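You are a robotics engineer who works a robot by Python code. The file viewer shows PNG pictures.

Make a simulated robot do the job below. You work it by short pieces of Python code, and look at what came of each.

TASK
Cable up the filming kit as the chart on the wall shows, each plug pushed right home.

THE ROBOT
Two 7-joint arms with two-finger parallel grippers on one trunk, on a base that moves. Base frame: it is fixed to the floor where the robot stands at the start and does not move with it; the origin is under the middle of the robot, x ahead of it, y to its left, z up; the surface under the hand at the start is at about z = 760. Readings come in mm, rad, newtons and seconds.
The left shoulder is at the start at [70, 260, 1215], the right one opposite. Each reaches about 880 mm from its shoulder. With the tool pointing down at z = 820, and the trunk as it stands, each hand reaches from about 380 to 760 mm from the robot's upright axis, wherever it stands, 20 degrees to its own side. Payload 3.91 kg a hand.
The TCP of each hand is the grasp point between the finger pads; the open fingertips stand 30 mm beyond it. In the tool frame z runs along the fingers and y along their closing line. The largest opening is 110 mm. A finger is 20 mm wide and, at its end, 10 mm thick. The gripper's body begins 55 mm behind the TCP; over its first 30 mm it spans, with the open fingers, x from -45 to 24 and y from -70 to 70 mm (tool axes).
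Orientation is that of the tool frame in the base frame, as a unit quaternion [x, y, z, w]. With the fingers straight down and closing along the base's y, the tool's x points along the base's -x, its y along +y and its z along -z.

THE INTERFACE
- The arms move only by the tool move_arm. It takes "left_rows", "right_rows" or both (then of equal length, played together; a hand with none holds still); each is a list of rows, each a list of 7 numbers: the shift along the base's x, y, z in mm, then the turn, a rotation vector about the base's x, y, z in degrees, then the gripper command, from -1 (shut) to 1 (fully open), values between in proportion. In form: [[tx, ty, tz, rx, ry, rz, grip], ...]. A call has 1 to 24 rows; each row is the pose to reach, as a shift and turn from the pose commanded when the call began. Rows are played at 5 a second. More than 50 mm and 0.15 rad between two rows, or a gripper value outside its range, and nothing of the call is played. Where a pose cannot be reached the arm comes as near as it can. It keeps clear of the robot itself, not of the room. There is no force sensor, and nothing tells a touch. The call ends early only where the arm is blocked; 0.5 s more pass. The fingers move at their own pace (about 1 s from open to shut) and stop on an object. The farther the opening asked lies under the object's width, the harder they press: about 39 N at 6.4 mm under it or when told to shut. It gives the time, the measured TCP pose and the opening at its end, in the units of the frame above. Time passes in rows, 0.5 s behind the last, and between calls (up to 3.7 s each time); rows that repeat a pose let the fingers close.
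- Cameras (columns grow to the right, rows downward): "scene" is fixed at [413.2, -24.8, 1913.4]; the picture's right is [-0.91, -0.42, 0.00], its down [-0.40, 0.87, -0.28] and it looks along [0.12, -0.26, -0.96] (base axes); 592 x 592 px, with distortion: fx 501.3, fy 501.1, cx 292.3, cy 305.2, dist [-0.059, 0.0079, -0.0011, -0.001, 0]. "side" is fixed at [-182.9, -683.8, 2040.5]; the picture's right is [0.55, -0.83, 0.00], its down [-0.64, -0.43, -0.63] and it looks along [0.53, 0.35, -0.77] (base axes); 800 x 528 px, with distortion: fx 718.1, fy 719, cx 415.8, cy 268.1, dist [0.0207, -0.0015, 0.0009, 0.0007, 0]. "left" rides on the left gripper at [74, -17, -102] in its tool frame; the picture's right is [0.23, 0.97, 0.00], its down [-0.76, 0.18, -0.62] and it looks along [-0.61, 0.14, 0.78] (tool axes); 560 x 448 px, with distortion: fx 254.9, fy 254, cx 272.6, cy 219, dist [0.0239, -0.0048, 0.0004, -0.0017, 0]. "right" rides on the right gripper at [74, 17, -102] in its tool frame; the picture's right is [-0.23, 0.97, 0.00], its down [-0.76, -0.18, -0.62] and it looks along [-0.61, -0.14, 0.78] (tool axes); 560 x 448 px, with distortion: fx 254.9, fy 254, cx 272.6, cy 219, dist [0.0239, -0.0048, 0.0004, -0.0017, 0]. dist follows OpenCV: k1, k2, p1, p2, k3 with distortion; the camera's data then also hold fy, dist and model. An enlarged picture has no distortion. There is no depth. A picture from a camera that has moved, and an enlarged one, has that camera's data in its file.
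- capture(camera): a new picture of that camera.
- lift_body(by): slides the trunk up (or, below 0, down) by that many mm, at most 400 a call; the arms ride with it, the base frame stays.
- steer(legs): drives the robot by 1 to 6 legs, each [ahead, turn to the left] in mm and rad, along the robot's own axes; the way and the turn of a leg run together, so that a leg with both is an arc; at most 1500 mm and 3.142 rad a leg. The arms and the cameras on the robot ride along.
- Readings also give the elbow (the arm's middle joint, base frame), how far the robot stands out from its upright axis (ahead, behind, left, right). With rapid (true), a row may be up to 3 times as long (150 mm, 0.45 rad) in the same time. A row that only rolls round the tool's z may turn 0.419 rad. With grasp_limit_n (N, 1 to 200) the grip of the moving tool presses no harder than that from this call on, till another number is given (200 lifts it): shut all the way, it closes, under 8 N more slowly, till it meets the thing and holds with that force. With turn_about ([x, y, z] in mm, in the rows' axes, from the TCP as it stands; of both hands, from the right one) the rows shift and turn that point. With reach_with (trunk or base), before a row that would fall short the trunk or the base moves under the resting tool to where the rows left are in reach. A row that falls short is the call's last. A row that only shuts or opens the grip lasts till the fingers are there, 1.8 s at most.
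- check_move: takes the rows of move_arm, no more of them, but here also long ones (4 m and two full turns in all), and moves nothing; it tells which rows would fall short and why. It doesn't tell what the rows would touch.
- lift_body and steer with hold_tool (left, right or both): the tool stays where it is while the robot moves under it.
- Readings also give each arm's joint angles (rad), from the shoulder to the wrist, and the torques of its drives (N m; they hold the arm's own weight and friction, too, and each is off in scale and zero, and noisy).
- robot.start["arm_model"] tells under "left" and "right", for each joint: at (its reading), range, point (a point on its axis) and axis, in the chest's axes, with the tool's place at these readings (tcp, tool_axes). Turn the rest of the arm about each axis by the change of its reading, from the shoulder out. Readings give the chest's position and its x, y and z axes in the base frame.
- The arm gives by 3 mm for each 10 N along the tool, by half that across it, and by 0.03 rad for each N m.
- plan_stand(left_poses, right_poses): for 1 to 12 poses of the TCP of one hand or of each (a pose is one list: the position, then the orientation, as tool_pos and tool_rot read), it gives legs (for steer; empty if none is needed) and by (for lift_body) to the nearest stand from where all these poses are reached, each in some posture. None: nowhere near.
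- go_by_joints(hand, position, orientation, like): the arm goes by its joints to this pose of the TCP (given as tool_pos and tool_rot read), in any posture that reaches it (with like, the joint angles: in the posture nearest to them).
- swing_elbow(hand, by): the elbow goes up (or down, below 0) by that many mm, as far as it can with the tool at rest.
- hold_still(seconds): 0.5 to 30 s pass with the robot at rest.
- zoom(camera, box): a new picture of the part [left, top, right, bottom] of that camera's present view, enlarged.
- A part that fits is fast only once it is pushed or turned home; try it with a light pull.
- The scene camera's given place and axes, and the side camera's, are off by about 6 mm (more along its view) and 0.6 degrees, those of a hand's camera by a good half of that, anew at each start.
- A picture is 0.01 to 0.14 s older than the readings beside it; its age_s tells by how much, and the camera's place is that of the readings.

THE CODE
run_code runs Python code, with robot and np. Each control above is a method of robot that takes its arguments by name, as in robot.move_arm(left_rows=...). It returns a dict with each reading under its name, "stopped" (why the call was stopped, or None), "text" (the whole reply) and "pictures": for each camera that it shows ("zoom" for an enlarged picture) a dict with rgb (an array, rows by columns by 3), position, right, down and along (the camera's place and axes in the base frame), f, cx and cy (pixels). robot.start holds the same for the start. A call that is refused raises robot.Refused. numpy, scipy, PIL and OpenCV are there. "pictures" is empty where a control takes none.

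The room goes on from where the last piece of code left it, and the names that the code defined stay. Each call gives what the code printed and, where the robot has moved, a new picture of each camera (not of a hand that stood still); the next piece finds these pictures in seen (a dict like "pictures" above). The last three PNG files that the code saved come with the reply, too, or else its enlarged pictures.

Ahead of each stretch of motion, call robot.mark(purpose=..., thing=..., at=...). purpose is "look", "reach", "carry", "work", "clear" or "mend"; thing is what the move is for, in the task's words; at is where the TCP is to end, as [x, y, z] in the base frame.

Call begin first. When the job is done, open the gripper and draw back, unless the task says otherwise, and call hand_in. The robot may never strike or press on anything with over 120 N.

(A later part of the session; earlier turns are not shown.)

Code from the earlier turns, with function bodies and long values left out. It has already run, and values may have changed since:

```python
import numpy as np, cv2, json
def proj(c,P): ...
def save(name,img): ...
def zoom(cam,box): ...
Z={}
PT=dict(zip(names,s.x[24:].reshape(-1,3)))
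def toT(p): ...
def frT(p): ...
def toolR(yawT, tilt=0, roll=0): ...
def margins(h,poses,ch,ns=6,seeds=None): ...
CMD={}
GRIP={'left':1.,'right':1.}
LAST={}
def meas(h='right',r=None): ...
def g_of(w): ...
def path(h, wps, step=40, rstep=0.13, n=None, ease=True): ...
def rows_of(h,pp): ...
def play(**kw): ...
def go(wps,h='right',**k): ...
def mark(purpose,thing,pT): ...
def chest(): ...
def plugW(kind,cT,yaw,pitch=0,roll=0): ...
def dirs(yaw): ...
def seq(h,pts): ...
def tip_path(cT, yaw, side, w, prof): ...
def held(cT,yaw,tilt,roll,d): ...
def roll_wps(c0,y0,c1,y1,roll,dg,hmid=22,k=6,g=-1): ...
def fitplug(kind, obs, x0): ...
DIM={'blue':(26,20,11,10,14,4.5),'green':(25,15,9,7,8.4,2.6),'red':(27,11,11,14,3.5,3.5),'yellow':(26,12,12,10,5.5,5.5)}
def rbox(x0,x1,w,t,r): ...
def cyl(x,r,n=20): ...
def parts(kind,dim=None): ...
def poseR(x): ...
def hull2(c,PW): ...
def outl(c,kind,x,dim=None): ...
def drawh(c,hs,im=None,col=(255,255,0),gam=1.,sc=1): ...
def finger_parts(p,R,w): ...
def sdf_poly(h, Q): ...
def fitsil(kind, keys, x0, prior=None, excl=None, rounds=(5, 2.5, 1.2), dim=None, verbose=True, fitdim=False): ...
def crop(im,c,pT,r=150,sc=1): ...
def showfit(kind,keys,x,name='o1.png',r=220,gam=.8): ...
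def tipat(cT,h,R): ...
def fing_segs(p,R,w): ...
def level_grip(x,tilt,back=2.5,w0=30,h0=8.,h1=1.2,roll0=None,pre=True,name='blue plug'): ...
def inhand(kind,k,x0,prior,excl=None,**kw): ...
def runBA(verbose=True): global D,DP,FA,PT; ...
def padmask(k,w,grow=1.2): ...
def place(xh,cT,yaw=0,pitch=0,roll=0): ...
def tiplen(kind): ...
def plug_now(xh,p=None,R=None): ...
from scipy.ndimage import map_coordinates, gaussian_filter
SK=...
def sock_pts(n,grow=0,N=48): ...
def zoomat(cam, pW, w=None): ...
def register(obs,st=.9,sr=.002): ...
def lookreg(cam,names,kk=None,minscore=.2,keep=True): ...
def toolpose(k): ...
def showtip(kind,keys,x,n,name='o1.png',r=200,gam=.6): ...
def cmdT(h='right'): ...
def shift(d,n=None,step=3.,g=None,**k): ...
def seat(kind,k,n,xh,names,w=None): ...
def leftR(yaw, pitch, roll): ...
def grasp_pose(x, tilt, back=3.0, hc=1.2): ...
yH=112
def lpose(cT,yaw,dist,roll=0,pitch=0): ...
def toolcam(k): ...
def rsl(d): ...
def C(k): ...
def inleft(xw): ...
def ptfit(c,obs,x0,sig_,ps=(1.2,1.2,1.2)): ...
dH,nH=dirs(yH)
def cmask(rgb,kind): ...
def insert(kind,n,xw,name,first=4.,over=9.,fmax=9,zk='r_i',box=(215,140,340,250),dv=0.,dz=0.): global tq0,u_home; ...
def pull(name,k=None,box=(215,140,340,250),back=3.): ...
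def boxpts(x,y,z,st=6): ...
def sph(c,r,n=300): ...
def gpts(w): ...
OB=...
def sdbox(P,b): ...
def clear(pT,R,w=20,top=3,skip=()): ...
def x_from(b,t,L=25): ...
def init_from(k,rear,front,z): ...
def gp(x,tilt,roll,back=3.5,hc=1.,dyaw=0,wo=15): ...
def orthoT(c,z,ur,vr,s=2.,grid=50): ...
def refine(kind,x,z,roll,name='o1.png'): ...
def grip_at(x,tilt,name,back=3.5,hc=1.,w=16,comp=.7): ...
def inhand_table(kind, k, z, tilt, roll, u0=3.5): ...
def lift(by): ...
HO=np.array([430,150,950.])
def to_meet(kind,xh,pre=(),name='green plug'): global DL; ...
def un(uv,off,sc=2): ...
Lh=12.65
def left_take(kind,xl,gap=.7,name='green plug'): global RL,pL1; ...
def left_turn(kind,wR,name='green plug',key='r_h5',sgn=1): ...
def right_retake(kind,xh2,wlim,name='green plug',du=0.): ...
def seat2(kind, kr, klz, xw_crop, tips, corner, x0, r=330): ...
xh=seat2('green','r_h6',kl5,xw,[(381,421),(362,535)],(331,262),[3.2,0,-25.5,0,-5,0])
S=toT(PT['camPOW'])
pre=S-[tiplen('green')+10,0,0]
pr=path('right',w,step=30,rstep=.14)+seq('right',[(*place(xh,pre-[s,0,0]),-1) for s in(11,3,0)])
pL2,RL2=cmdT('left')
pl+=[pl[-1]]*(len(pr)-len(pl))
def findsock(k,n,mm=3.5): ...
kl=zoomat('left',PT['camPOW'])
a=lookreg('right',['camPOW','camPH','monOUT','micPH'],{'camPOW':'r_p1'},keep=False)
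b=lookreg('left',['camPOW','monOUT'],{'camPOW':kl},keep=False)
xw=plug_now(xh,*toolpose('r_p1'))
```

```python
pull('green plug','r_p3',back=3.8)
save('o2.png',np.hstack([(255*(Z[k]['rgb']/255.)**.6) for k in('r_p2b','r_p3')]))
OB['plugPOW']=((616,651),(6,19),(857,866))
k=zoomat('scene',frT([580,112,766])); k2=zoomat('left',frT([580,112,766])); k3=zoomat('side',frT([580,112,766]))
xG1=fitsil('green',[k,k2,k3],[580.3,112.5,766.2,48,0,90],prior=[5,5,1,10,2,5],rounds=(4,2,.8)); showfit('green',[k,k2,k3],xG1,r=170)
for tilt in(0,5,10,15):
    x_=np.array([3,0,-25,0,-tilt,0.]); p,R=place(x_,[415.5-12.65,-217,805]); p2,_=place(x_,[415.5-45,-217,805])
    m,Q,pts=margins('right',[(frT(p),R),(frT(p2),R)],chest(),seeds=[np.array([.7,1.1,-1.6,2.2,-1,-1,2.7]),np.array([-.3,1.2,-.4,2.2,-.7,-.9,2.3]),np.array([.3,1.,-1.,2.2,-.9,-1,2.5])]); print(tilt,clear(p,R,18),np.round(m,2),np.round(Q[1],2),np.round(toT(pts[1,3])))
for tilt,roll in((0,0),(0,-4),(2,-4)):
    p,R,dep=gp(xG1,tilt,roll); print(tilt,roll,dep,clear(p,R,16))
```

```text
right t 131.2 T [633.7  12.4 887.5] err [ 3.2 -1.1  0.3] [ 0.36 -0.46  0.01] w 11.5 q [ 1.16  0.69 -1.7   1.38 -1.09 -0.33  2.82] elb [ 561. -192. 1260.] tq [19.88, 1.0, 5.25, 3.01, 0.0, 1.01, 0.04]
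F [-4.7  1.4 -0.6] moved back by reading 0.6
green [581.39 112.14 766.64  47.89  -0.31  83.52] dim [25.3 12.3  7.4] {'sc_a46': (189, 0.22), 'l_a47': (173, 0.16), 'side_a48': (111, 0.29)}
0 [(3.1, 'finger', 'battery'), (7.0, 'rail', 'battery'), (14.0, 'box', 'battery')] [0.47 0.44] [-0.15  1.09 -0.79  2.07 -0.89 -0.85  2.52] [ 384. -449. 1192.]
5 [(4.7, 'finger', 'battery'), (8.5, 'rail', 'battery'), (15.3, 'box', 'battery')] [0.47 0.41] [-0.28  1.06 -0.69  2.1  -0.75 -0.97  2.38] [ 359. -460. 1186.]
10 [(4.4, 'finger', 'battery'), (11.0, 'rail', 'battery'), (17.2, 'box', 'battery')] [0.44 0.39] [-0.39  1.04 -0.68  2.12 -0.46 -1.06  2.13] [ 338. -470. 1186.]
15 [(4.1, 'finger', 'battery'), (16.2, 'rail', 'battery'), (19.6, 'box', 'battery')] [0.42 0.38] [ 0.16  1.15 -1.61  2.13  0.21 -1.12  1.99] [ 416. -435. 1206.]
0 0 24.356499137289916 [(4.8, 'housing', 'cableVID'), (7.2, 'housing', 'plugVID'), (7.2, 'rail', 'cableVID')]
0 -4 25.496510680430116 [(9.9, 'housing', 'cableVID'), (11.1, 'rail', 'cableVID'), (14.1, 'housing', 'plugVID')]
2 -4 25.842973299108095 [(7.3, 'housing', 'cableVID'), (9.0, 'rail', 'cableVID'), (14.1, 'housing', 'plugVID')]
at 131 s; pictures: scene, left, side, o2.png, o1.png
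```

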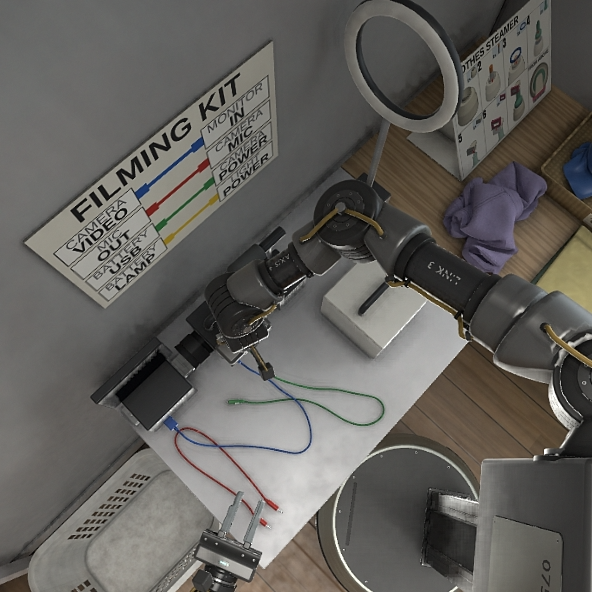

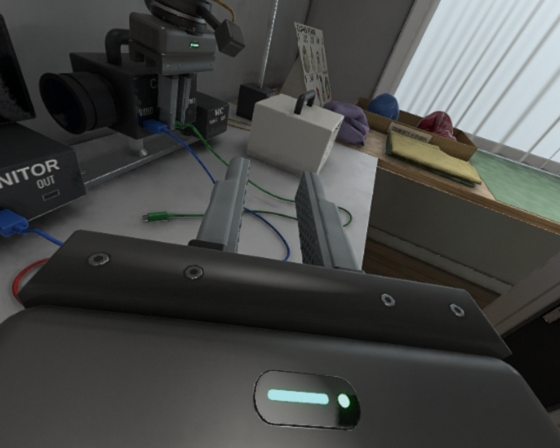

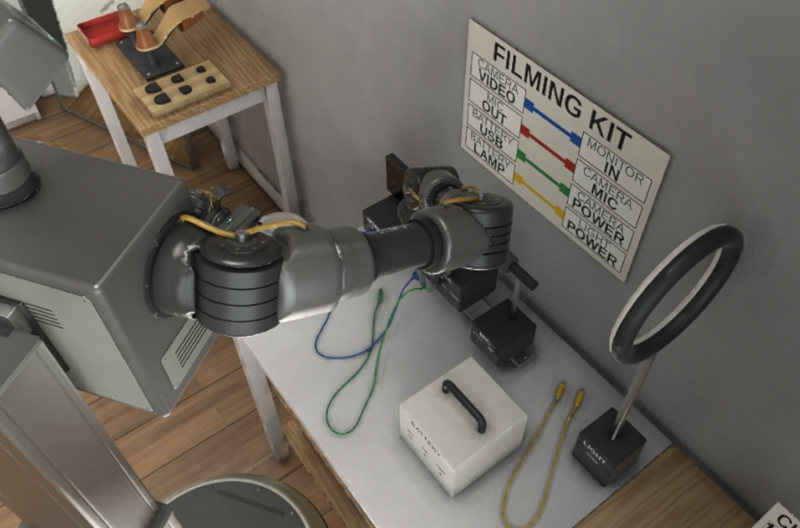

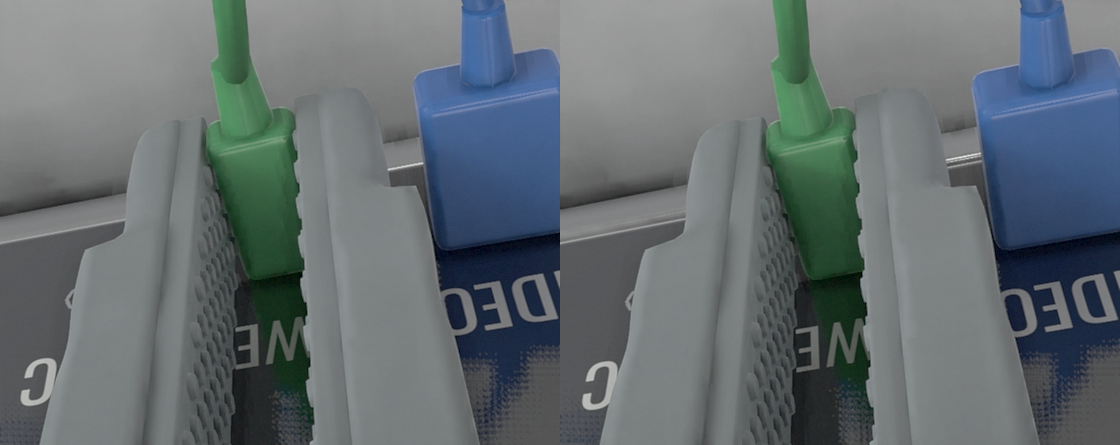

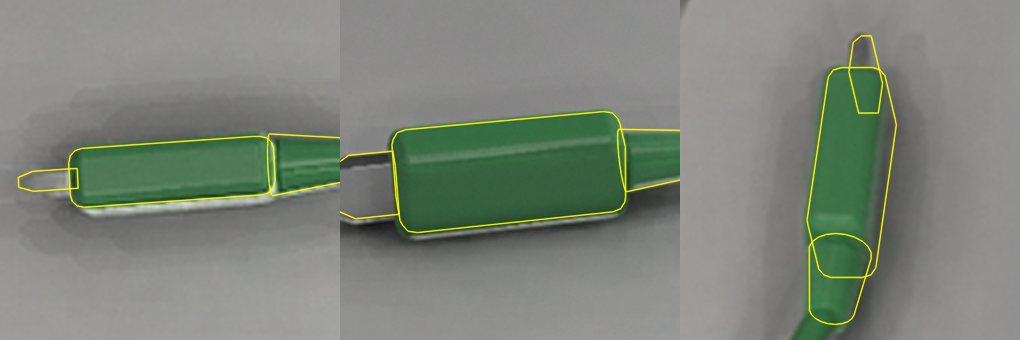

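```python
def release(name,w,du=3.):
    p,R=cmdT(); p=p+[du,0,0]; mark('clear',name,p+[-30,0,30]); play(right=seq('right',[(p,R,g_of(w))]*3)); return p,R
xG1=np.array([580.6,112.4,766.2,48,0,90.])
pg,Rg,dep=gp(xG1,2,-4); hov=toT(frT(pg)-Rg[:,2]*22)
p,R=cmdT(); p=p+[3,0,0]
def leave(p,R,g): return [(p+[-3,0,20],R,g),(p+[-36,0,34],R,g)]
w=leave(p,R,g_of(18))+[([570,85,900],toolR(36,3,-3),g_of(17)),(hov+[-2,0,45],Rg,g_of(17)),(hov,Rg,g_of(17))]
release('green plug',18)
pp=path('right',w,step=28)
print(len(pp),robot.check_move(right_rows=rows_of('right',pp))['text'],sorted(clear(toT(p_),R_,18,top=1,skip=('plugPOW',))[0] for p_,R_,g in pp[1:])[:3])
mark('reach','green plug',pg); play(right=pp)
xG1=refine('green',xG1,766.2,90)
```

```text
right t 132.3 T [633.5  11.9 886.3] err [-0.  -1.5 -0.9] [0.37 0.12 0.13] w 17.7 q [ 1.16  0.68 -1.7   1.37 -1.09 -0.31  2.81] elb [ 563. -192. 1256.] tq [21.97, 4.23, 5.0, 1.02, 0.1, 0.05, 0.04]
12 every row is in reach [(8.5, 'finger', 'cableVID'), (11.4, 'finger', 'cableVID'), (11.5, 'rail', 'cableVID')]
right t 135.1 T [575.8 109.6 812.9] err [ 1.2 -1.2 -1.4] [0.29 0.28 0.09] w 17.7 q [ 1.11  0.35 -1.88  1.1  -0.96 -0.25  2.1 ] elb [ 527.  -76. 1213.] tq [24.17, 1.99, 3.88, 0.9, 0.07, -0.04, 0.1]
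green [580.58 111.24 766.2   47.75  -0.    81.84] dim [25.3 12.3  7.4] {'r_a49': (162, 0.13)}
at 135 s; pictures: scene, right, left, side, o1.png
```

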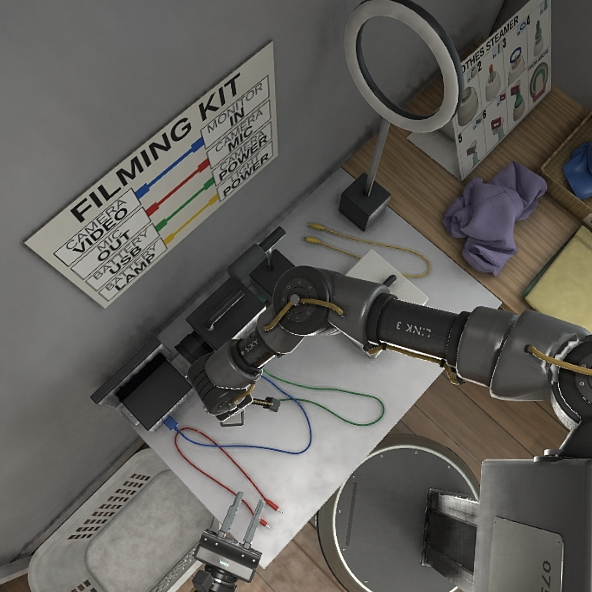

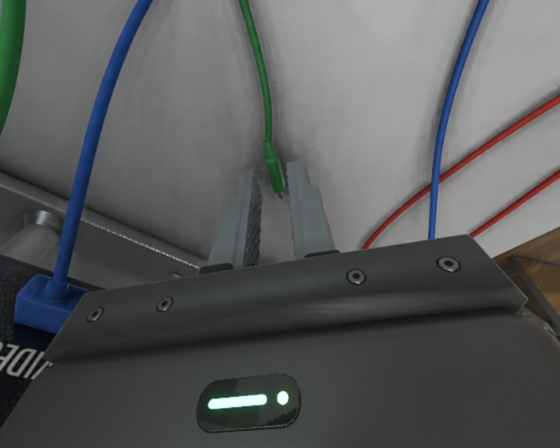

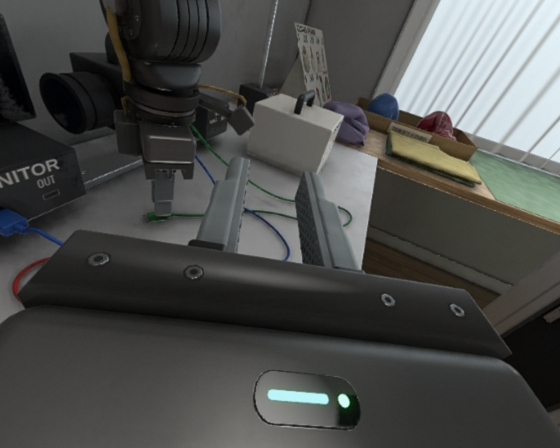

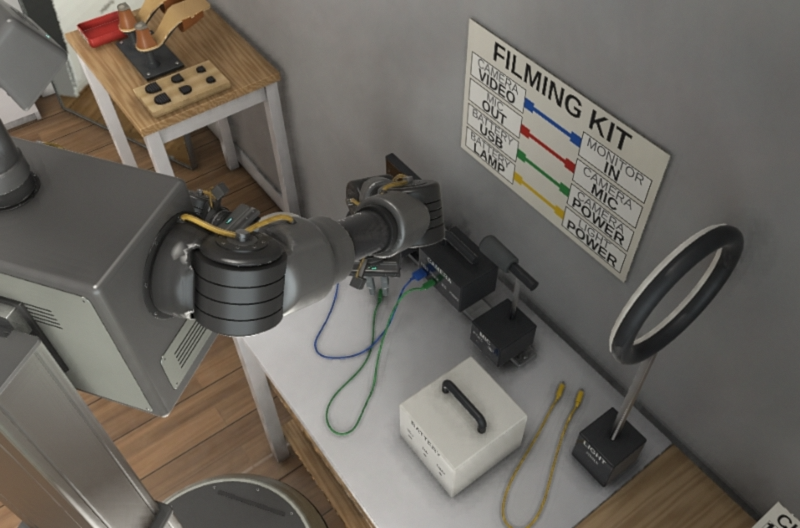

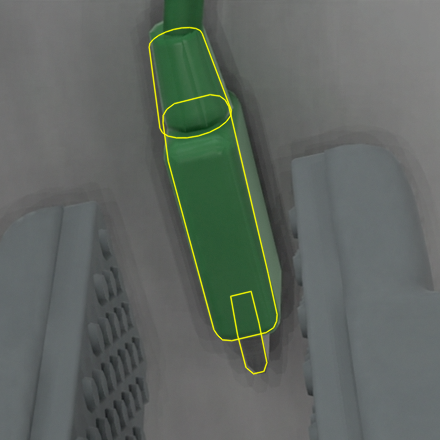

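```python
xG1=np.array([580.2,111.7,766.2,47.8,0,90.]); pg,Rg,dep=gp(xG1,2,-4); pg=pg-np.array([.6,-.8,-.6])
mark('reach','green plug',pg)
play(right=seq('right',[(toT(frT(pg)-Rg[:,2]*s),Rg,g_of(15)) for s in(13,5,1.2,0)]))
go([(pg,Rg,-1)],n=1,grasp_limit_n=200)
Z['r_g3']=zoom('right',[222,135,322,225])
xh=np.array([3.5,0,-(toT(meas()[0])[2]-766.2+.1),0,-2,90.]); print(xh)
if 6<LAST['right_gripper_width']<9:
    kl=to_meet('green',xh,pre=[(pg+[-6,2,16],Rg,-1),(*place(xh,[505,125,865],72,0,90),-1)])
    xl0=inleft(plug_now(xh)); print(xl0); Z['L:'+kl]=Z[kl]; c=C('L:'+kl)
    a=crop(drawh(c,[],gam=.75,sc=2),c,xl0[:3]+[10,0,0],260,2).copy(); b=crop(drawh(c,outl(c,'green',xl0),gam=.75,sc=2),c,xl0[:3]+[10,0,0],260,2)
    off=(proj(c,frT(xl0[:3]+[10,0,0]))[0]*2).astype(int)-260; save('o1.png',np.hstack([a,b]))
```

```text
right t 136.2 T [574.6 109.  793.1] err [-0.7 -1.4  0.1] [0.37 0.17 0.07] w 14.7 q [ 1.08  0.31 -1.89  1.01 -0.92 -0.23  2.05] elb [ 520.  -68. 1202.] tq [22.92, 0.82, 3.51, 0.25, 0.14, 0.12, 0.02]
right t 137.0 T [574.7 109.2 792.7] err [-0.6 -1.3 -0.3] [0.37 0.17 0.07] w 6.9 q [ 1.08  0.31 -1.89  1.   -0.92 -0.23  2.05] elb [ 516.  -68. 1203.] tq [23.37, 1.02, 3.59, 0.49, 0.07, 0.04, 0.07]
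[  3.5   0.  -26.6   0.   -2.   90. ]
11 every row is in reach
left t 139.9 T [400.8 219.9 949. ] err [-1.5  1.5 -1. ] [-0.11  0.14 -0.01] w 16.4 q [ 0.85  0.3  -1.72  1.1  -0.01  0.92 -2.36] elb [  92.  478. 1132.] tq [19.28, -0.69, 6.48, 3.33, 1.24, 0.79, 0.0]
right t 139.9 T [430.6 144.9 975.8] err [-1.  -1.  -0.7] [-0.1   0.35 -0.02] w 6.9 q [ 1.44  0.32 -1.93  1.87 -1.19 -0.23  1.74] elb [ 554.  -45. 1327.] tq [22.1, 0.61, 5.41, 1.22, 0.21, 0.06, 0.06]
[-76.324   0.662   0.269  -0.012   0.089  90.185]
at 140 s; pictures: scene, right, left, side, o1.png
```

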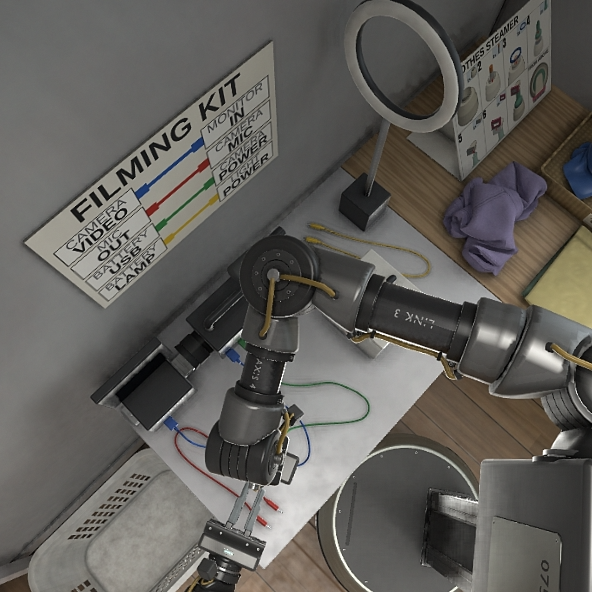

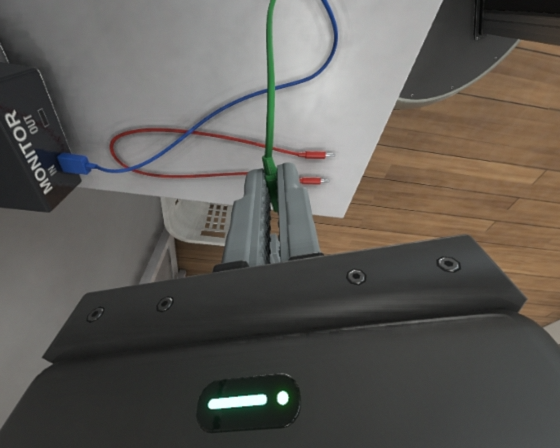

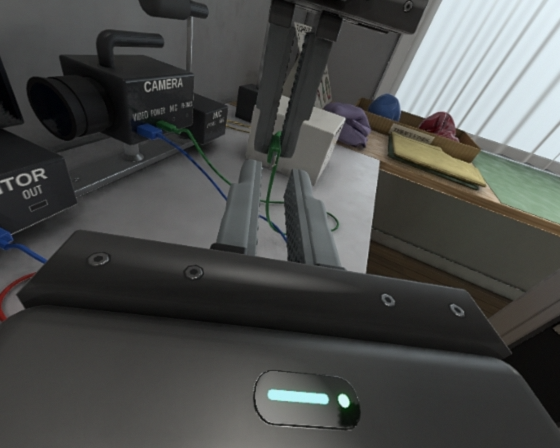

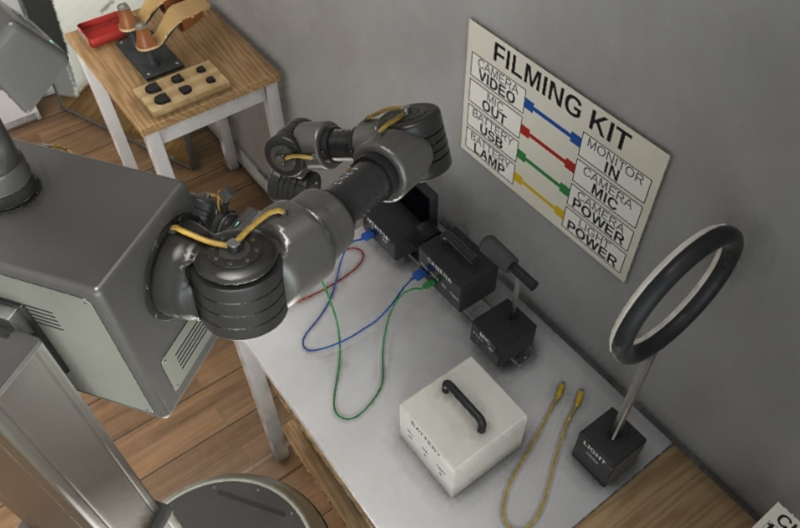

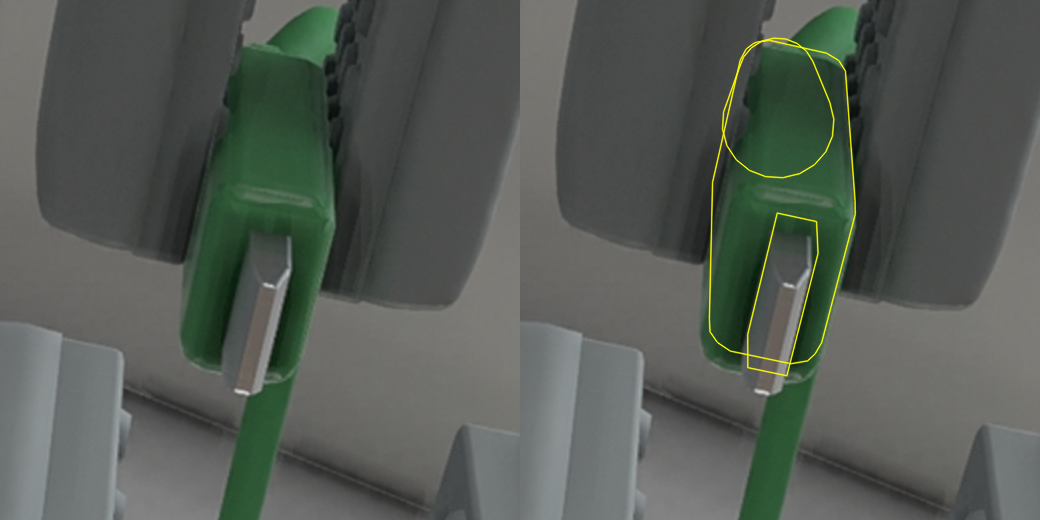

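```python
xh[0]=4.4; xl0=inleft(plug_now(xh))
xl=ptfit(c,[((Lh,4.15,0),un((270,234),off)),((Lh+6.7,3.2,0),un((269,288),off)),((Lh+6.7,-3.2,0),un((242,393),off))],xl0,2.)
left_take('green',xl,gap=.9)
```

```text
[-75.     0.35  -0.26] [-0.  -0.4 -0.3  1.3  0.4 -1.1  0.4 -0.3 -0.5]
left t 141.4 T [413.2 189.7 949.5] err [-0.8  1.1 -0.2] [-0.04  0.11  0.16] w 11.2 q [ 0.84  0.24 -1.72  1.09 -0.01  0.87 -2.35] elb [ 106.  457. 1129.] tq [19.38, -2.57, 6.36, 3.29, 1.13, 0.63, 0.1]
kin [-42.578   0.943  -0.226  -0.182   0.033  90.243]
at 141 s; pictures: scene, left, side, o1.png
```

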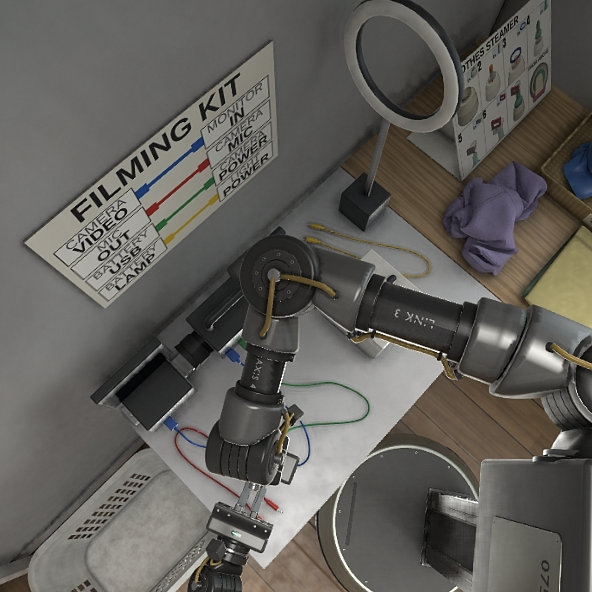

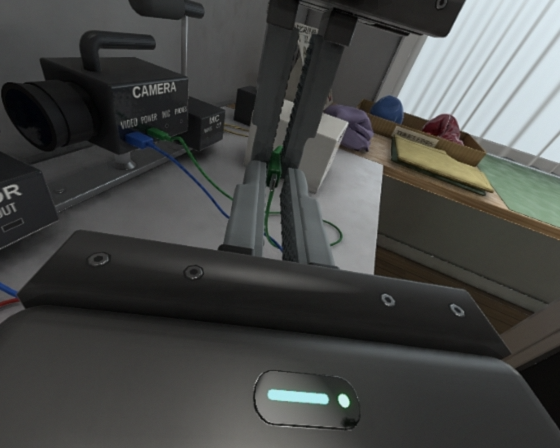

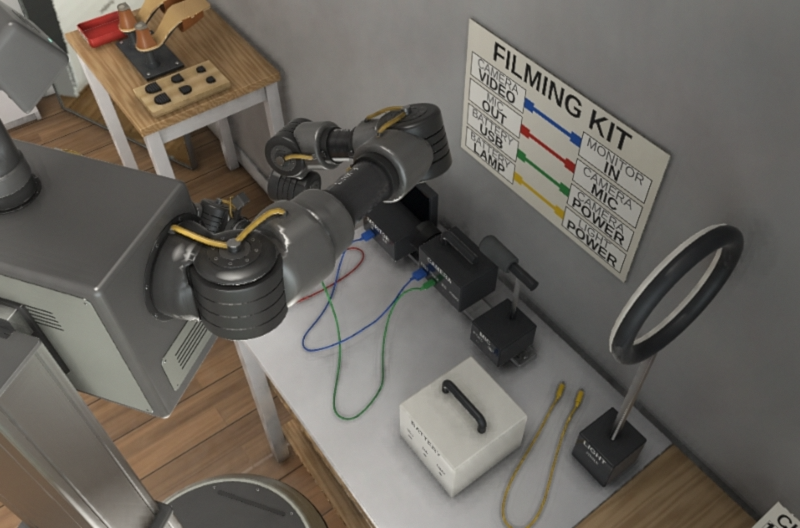

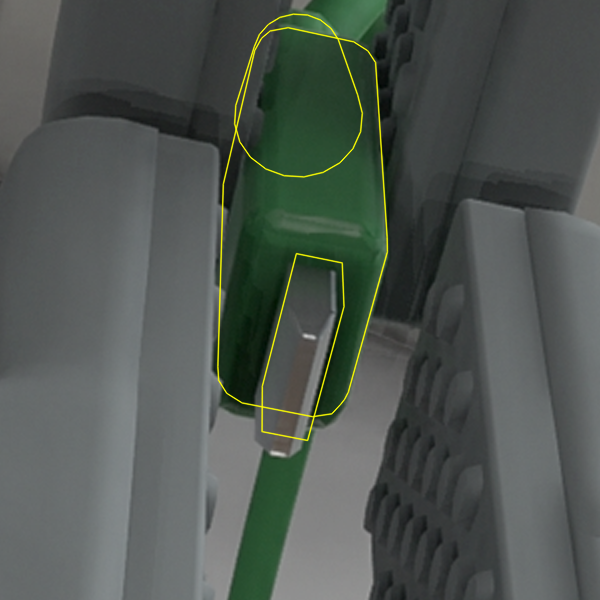

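```python
p,R=cmdT('left'); p=p+dH*.9+[0,0,-.4]; mark('work','green plug, quarter turn',p)
go([(p,R,g_of(8))],h='left',n=1); go([(p,R,-1)],h='left',n=1,grasp_limit_n=200)
if .7<LAST['left_gripper_width']<2.6:
    pR,RR=cmdT(); go([(pR,RR,g_of(24))],n=1)
    cnow=plug_now(xh,*CMD['right']); xn=np.array([3.2,0,-25.2,0,-7,0.])
    pr=path('right',[(*place(xn,cnow[:3],yH),g_of(24))],n=7)
    play(left=seq('left',[(p,leftR(yH,0,r),-1) for r in(8,24,43,62,78,87,90)]),right=pr)
    Z['r_h7']=zoom('right',[215,138,330,230])
    xh2=inhand('green','r_h7',xn,[5,5,2,3,1.5,3],rounds=(3,1.5,.7),excl=padmask('r_h7',24,.9))
```

```text
left t 142.2 T [413.1 189.8 948.6] err [-0.6  0.3 -0.7] [-0.15  0.25  0.11] w 8.5 q [ 0.84  0.24 -1.72  1.09 -0.01  0.87 -2.35] elb [ 106.  457. 1129.] tq [19.32, -1.07, 6.11, 3.37, 1.18, 0.72, -0.02]
left t 142.8 T [413.3 190.1 948.3] err [-0.4  0.6 -1. ] [-0.15  0.25  0.11] w 1.6 q [ 0.84  0.24 -1.72  1.09 -0.01  0.87 -2.35] elb [ 106.  457. 1129.] tq [18.68, -1.82, 6.64, 3.79, 1.15, 0.74, 0.03]
right t 143.6 T [430.8 144.9 975.6] err [-0.8 -1.  -0.9] [-0.04  0.19  0.06] w 23.7 q [ 1.44  0.32 -1.93  1.87 -1.19 -0.24  1.74] elb [ 554.  -45. 1327.] tq [22.15, 0.51, 5.4, 1.1, 0.09, 0.13, 0.07]
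left t 145.5 T [412.8 189.3 948.9] err [-0.8 -0.2 -0.4] [0.24 0.52 0.14] w 1.6 q [ 0.72  0.2  -1.3   1.01 -0.63  0.82 -1.23] elb [  96.  436. 1108.] tq [18.8, -1.46, 5.84, 5.03, 0.54, 0.86, 0.07]
right t 145.5 T [430.8 143.7 974.5] err [-1.2 -1.4 -0.2] [-0.08  0.13  0.07] w 23.7 q [ 1.41  0.39 -1.91  1.9  -1.11 -0.28  1.67] elb [ 562.  -71. 1320.] tq [21.69, 0.85, 5.6, 1.14, 0.33, 0.12, 0.02]
green [  2.25   0.03 -25.21   0.01  -6.89  -0.85] dim [25.3 12.3  7.4] {'T:r_h7': (190, 0.08)}
at 146 s; pictures: scene, right, left, side, o1.png
```

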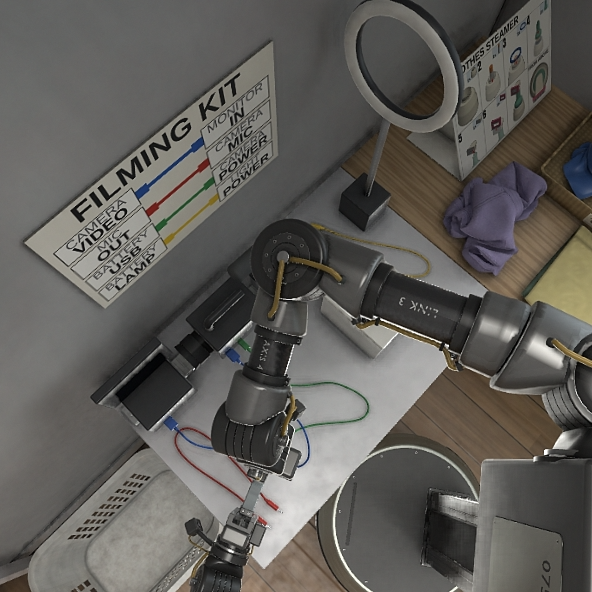

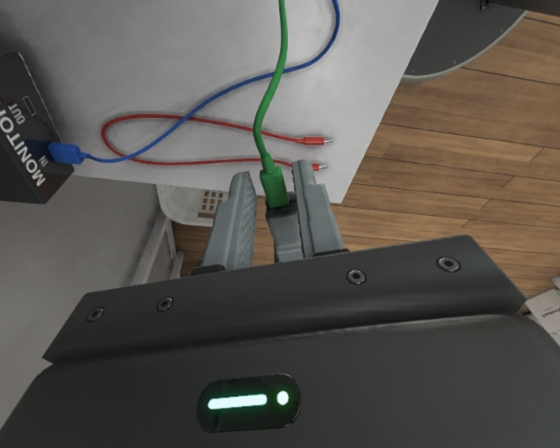

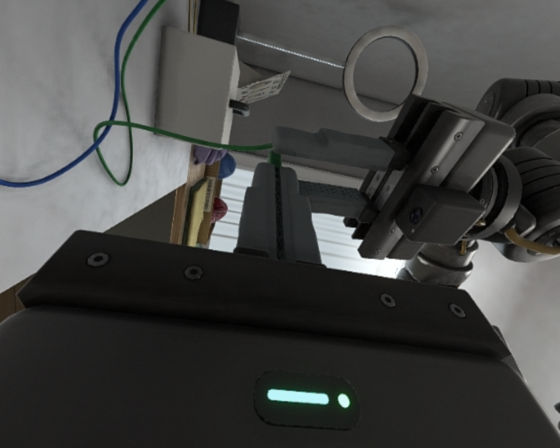

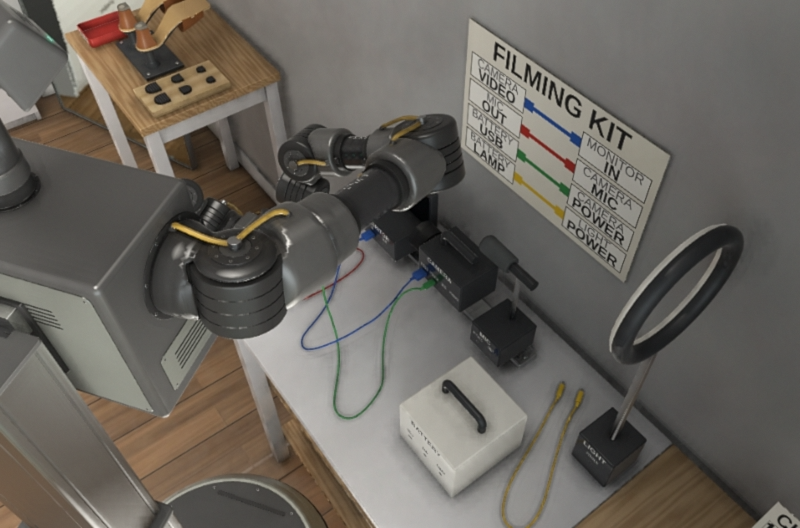

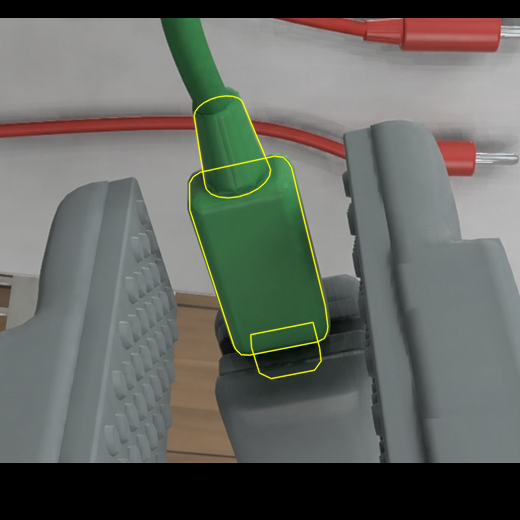

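```python
import inspect
print(cmdT('left'),cmdT('right'),GRIP)
print(PT.keys()); print(DIM); print(SK)
```

```text
(array([413.678, 189.46 , 949.341]), array([[ 0.999, -0.   ,  0.047],
       [ 0.047,  0.   , -0.999],
       [ 0.   ,  1.   ,  0.   ]])) (array([432.003, 145.042, 974.654]), array([[ 0.047, -0.999, -0.006],
       [-0.991, -0.047,  0.122],
       [-0.122,  0.   , -0.993]])) {'left': -1, 'right': -0.5636363636363637}
dict_keys(['monIN', 'monOUT', 'camVID', 'camPOW', 'camMIC', 'camPH', 'micOUT', 'lightP', 'batUSB', 'batFAN', 'G1t', 'G2t', 'G1b', 'G2b', 'B1b', 'B1t', 'B2b', 'B2t', 'Y1t', 'Y1b', 'Y2t', 'Y2b', 'R1t', 'R2t', 'R1b', 'R2b', 'batTFL', 'batTFR', 'batTBR', 'batTBL', 'batBFL', 'monTFR', 'monTFL', 'camTFL', 'micTFR', 'ligTFL', 'ligTBL', 'micPH'])
{'blue': (25.7, 19.6, 10.5, 9, 14, 4.5), 'green': (25.3, 12.3, 7.4, 6.7, 8.3, 2.5), 'red': (26, 10, 10, 14, 3.5, 3.5), 'yellow': (26, 10.6, 10.6, 9.5, 5.5, 5.5)}
{'monIN': ('r', 16.5, 6.7), 'monOUT': ('r', 16.5, 6.7), 'camVID': ('r', 16.5, 6.7), 'camPOW': ('r', 10.8, 4.7), 'camMIC': ('c', 5.8), 'camPH': ('c', 5.8), 'micOUT': ('c', 5.8), 'micPH': ('c', 5.8), 'lightP': ('c', 7.8), 'batUSB': ('r', 10.8, 4.7), 'batFAN': ('c', 7.8), 'batLAMP': ('c', 7.8)}
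at 146 s; pictures: none, as the robot has not moved
```

```python
ok=right_retake('green',xh2,(10,14))
print(ok, LAST['right_gripper_width'], LAST['left_gripper_width'])
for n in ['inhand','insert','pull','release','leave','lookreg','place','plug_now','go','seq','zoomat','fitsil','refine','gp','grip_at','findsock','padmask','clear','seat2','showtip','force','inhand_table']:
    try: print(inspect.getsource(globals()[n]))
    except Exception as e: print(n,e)
```

```text
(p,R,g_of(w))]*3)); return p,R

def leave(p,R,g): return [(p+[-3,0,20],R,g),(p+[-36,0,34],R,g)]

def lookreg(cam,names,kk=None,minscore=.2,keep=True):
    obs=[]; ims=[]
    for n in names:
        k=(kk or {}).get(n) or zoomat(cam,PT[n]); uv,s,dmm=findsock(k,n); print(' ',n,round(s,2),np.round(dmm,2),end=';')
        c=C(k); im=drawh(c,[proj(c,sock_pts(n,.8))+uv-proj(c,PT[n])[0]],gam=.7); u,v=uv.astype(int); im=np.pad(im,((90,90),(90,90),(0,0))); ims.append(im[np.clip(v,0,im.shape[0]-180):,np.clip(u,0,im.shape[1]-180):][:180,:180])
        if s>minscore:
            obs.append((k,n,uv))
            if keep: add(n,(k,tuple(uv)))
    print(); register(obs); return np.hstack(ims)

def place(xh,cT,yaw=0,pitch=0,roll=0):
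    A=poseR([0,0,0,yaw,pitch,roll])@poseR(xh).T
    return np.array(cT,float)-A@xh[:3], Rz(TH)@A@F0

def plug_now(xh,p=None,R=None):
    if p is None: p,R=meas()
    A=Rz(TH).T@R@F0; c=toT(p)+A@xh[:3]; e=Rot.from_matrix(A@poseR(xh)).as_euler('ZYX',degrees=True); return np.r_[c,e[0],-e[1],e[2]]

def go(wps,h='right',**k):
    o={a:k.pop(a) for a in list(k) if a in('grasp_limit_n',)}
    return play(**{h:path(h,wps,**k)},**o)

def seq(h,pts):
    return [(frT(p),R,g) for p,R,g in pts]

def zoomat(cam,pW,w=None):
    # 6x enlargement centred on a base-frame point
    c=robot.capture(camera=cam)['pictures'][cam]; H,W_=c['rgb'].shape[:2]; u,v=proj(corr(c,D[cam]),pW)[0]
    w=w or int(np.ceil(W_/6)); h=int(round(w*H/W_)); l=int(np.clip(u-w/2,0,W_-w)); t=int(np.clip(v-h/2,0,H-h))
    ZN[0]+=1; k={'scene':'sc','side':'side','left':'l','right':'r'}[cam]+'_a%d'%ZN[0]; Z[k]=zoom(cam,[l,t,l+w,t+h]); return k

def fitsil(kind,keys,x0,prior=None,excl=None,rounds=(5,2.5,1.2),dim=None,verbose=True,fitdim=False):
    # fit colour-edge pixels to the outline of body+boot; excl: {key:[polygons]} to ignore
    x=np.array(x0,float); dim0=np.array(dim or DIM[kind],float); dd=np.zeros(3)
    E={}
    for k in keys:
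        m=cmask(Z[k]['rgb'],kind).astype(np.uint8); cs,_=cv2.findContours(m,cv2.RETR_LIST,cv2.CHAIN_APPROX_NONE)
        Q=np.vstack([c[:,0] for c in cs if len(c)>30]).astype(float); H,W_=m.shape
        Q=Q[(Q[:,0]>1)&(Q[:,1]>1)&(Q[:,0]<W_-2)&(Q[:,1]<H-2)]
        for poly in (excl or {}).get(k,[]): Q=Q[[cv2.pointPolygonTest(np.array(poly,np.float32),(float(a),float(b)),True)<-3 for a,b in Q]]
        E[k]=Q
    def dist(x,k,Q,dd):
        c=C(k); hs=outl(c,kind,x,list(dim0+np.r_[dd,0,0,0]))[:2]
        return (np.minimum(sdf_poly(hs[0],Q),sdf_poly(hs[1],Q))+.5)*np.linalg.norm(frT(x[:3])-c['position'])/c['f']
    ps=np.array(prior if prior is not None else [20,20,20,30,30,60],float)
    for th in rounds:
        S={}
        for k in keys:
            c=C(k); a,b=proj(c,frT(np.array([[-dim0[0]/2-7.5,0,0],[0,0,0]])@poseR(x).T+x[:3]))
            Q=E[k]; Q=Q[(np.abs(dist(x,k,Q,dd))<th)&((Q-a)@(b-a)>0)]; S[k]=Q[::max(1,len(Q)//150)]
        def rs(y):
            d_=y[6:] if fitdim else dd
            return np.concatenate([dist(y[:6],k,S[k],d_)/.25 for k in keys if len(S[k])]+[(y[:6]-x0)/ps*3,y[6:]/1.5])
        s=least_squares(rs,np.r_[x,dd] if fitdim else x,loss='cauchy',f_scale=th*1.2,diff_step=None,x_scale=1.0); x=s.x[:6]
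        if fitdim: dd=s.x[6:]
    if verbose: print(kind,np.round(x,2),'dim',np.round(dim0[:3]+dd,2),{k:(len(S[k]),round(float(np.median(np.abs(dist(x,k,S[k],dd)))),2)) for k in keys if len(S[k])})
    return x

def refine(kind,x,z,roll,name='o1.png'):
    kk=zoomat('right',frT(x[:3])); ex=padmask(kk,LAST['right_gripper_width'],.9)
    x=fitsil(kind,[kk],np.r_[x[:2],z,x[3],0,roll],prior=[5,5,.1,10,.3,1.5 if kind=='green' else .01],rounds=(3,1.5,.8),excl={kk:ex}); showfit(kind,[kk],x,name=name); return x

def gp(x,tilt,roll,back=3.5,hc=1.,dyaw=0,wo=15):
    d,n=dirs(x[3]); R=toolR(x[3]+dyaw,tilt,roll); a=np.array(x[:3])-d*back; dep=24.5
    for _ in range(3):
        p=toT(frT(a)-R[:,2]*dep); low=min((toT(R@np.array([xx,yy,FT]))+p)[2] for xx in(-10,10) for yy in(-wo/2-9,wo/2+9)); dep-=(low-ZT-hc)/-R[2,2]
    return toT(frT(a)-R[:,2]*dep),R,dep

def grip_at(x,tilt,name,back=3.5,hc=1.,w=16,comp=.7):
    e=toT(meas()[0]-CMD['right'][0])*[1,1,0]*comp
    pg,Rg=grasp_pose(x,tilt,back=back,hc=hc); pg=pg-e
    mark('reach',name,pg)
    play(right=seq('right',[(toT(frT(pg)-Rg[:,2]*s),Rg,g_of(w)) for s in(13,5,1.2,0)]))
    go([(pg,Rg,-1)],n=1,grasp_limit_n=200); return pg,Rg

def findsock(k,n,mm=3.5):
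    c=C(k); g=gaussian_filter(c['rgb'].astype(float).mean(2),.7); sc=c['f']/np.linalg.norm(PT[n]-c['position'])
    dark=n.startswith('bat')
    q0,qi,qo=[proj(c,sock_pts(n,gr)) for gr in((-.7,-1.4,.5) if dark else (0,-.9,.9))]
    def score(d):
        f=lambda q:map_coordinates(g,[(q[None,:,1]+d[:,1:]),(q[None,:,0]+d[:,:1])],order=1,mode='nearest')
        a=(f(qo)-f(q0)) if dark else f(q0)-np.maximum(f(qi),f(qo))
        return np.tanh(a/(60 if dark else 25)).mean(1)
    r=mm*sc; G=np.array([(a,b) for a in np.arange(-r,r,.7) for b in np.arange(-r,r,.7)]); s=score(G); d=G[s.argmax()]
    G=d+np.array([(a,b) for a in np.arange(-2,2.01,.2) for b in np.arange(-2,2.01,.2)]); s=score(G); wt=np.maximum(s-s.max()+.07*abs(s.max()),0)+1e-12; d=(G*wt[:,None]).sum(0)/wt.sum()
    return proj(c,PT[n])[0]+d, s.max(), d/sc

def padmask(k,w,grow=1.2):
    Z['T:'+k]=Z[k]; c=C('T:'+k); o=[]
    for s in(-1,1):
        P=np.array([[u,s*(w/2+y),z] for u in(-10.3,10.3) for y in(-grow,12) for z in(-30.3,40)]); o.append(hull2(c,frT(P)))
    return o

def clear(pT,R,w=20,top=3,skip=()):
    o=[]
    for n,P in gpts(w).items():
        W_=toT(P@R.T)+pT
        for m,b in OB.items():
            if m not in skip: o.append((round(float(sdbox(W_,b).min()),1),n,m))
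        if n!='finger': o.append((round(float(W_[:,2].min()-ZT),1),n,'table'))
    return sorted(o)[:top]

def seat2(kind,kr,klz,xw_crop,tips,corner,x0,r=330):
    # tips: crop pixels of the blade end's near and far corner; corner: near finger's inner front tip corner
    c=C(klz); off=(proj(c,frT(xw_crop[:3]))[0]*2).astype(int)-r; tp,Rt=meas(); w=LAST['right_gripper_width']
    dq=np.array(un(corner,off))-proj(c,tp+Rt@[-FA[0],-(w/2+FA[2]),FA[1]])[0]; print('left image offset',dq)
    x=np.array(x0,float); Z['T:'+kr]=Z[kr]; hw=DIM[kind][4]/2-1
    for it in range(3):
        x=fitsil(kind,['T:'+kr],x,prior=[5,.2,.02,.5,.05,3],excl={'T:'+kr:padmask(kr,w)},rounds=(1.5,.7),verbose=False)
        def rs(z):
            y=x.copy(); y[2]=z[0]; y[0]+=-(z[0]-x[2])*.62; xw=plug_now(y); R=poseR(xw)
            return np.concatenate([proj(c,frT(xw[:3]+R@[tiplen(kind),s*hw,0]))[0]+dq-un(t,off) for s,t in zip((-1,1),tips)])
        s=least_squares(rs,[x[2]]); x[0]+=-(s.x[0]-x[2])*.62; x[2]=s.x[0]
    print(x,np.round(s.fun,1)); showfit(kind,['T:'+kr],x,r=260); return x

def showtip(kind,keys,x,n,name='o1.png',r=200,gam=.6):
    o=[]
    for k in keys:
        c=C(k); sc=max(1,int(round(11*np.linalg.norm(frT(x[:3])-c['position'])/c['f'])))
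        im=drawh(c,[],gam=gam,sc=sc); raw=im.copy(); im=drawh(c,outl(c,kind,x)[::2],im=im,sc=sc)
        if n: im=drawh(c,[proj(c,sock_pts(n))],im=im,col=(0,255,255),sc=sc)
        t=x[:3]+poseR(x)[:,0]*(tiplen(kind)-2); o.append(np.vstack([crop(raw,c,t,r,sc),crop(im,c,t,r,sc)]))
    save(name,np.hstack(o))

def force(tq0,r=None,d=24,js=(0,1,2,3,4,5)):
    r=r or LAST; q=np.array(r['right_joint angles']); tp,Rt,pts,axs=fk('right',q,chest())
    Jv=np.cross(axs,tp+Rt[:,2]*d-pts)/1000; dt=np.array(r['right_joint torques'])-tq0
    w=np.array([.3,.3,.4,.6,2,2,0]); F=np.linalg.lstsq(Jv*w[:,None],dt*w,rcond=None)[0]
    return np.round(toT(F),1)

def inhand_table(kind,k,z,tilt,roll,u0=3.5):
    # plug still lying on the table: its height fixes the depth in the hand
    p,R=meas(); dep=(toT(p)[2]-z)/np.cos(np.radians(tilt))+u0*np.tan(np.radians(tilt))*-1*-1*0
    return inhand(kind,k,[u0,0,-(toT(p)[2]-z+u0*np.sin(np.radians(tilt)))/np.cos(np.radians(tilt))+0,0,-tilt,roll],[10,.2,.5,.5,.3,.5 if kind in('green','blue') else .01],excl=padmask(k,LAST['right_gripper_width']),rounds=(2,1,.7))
at 148 s; pictures: scene, right, left, side
```

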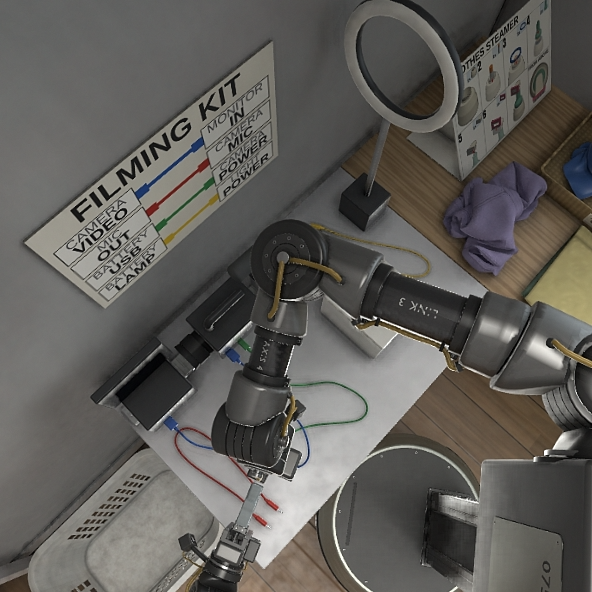

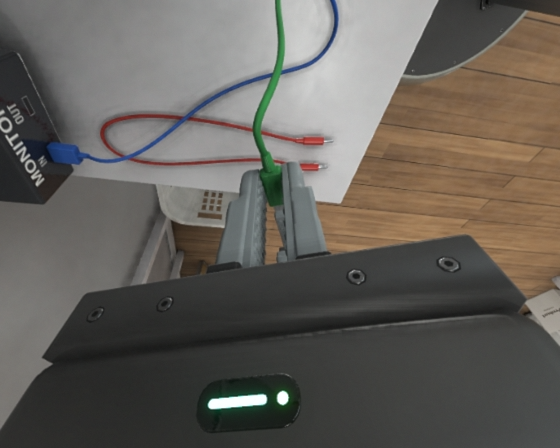

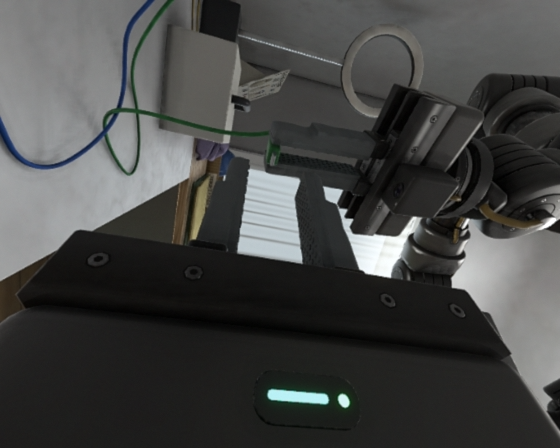

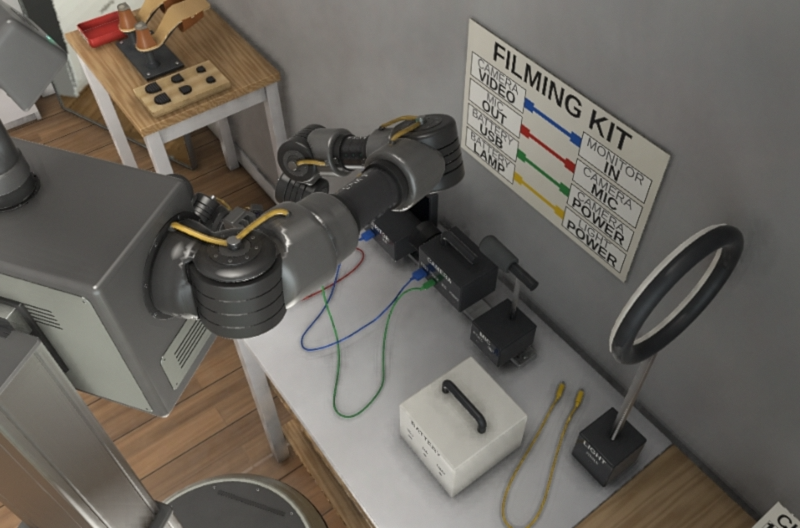

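```python
print(ok, LAST['right_gripper_width'], LAST['left_gripper_width'])
kl5=zoomat('left',frT(HO+dH*5)); Z['r_h8']=zoom('right',[222,135,322,225])
xh=inhand('green','r_h8',xh2,[5,.3,.2,2,.3,3],excl=padmask('r_h8',LAST['right_gripper_width']),rounds=(2,1,.7))
print(xh)
xw=plug_now(xh); print(xw)
showtip('green',[kl5],xw,None,name='o2.png',r=300)
```

```text
True 11.6 30.0
green [  4.37  -0.26 -29.4    0.16  -6.89  -0.8 ] dim [25.3 12.3  7.4] {'T:r_h8': (118, 0.04)}
[  4.372  -0.257 -29.401   0.162  -6.893  -0.802]
[429.05  152.063 945.147 112.228   0.082  -0.666]
at 148 s; pictures: o1.png, o2.png
```

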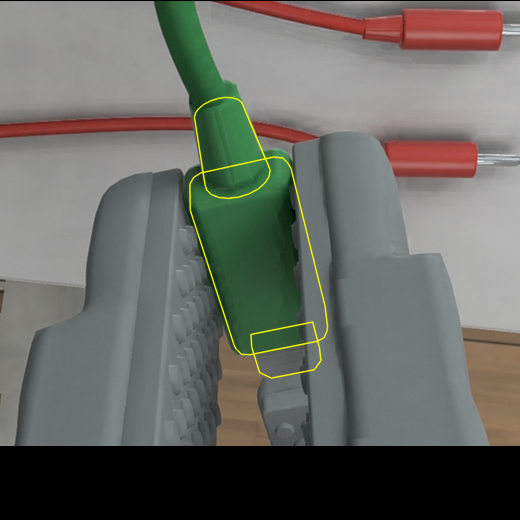

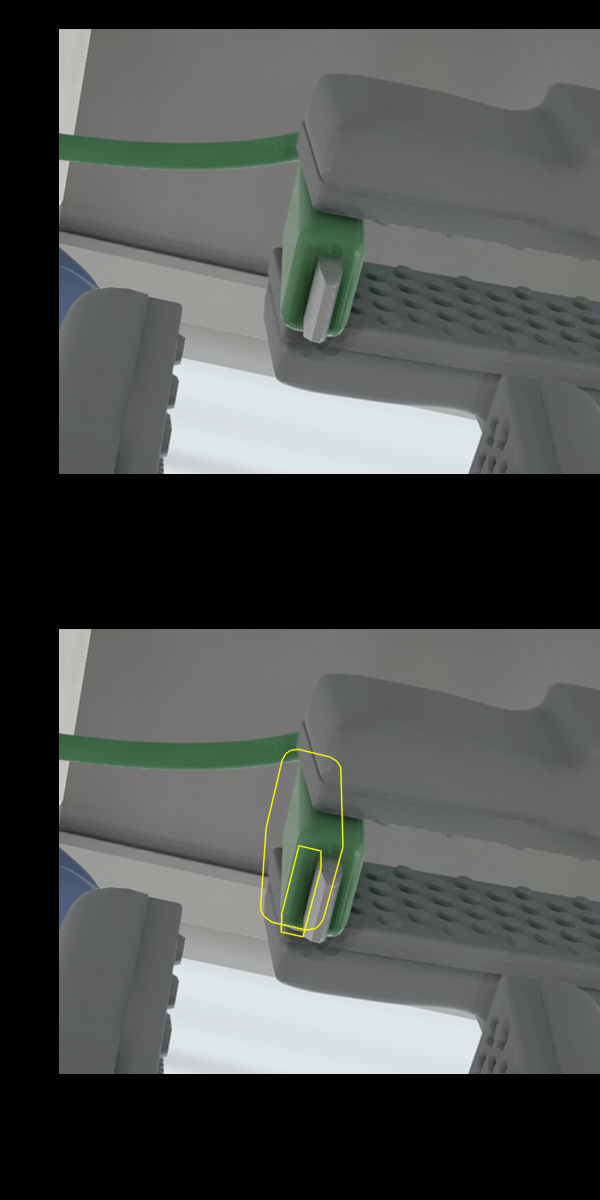

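```python
xh=inhand('green','r_h8',xh2,[5,.3,.01,.5,.05,3],excl=padmask('r_h8',LAST['right_gripper_width']),rounds=(2,1,.7))
xw=plug_now(xh); print(xw)
showtip('green',[kl5],xw,None,name='o2.png',r=330)
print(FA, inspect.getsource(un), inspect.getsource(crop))
```

```text
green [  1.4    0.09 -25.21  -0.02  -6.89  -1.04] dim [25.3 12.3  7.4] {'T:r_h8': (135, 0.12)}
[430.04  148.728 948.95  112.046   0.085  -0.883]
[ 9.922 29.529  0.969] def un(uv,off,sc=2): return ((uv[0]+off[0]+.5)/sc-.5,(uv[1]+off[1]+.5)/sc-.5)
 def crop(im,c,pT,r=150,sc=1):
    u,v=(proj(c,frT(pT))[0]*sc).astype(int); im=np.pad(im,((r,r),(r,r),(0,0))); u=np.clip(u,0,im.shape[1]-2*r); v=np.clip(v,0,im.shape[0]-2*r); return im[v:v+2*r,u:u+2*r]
at 148 s; pictures: o1.png, o2.png
```

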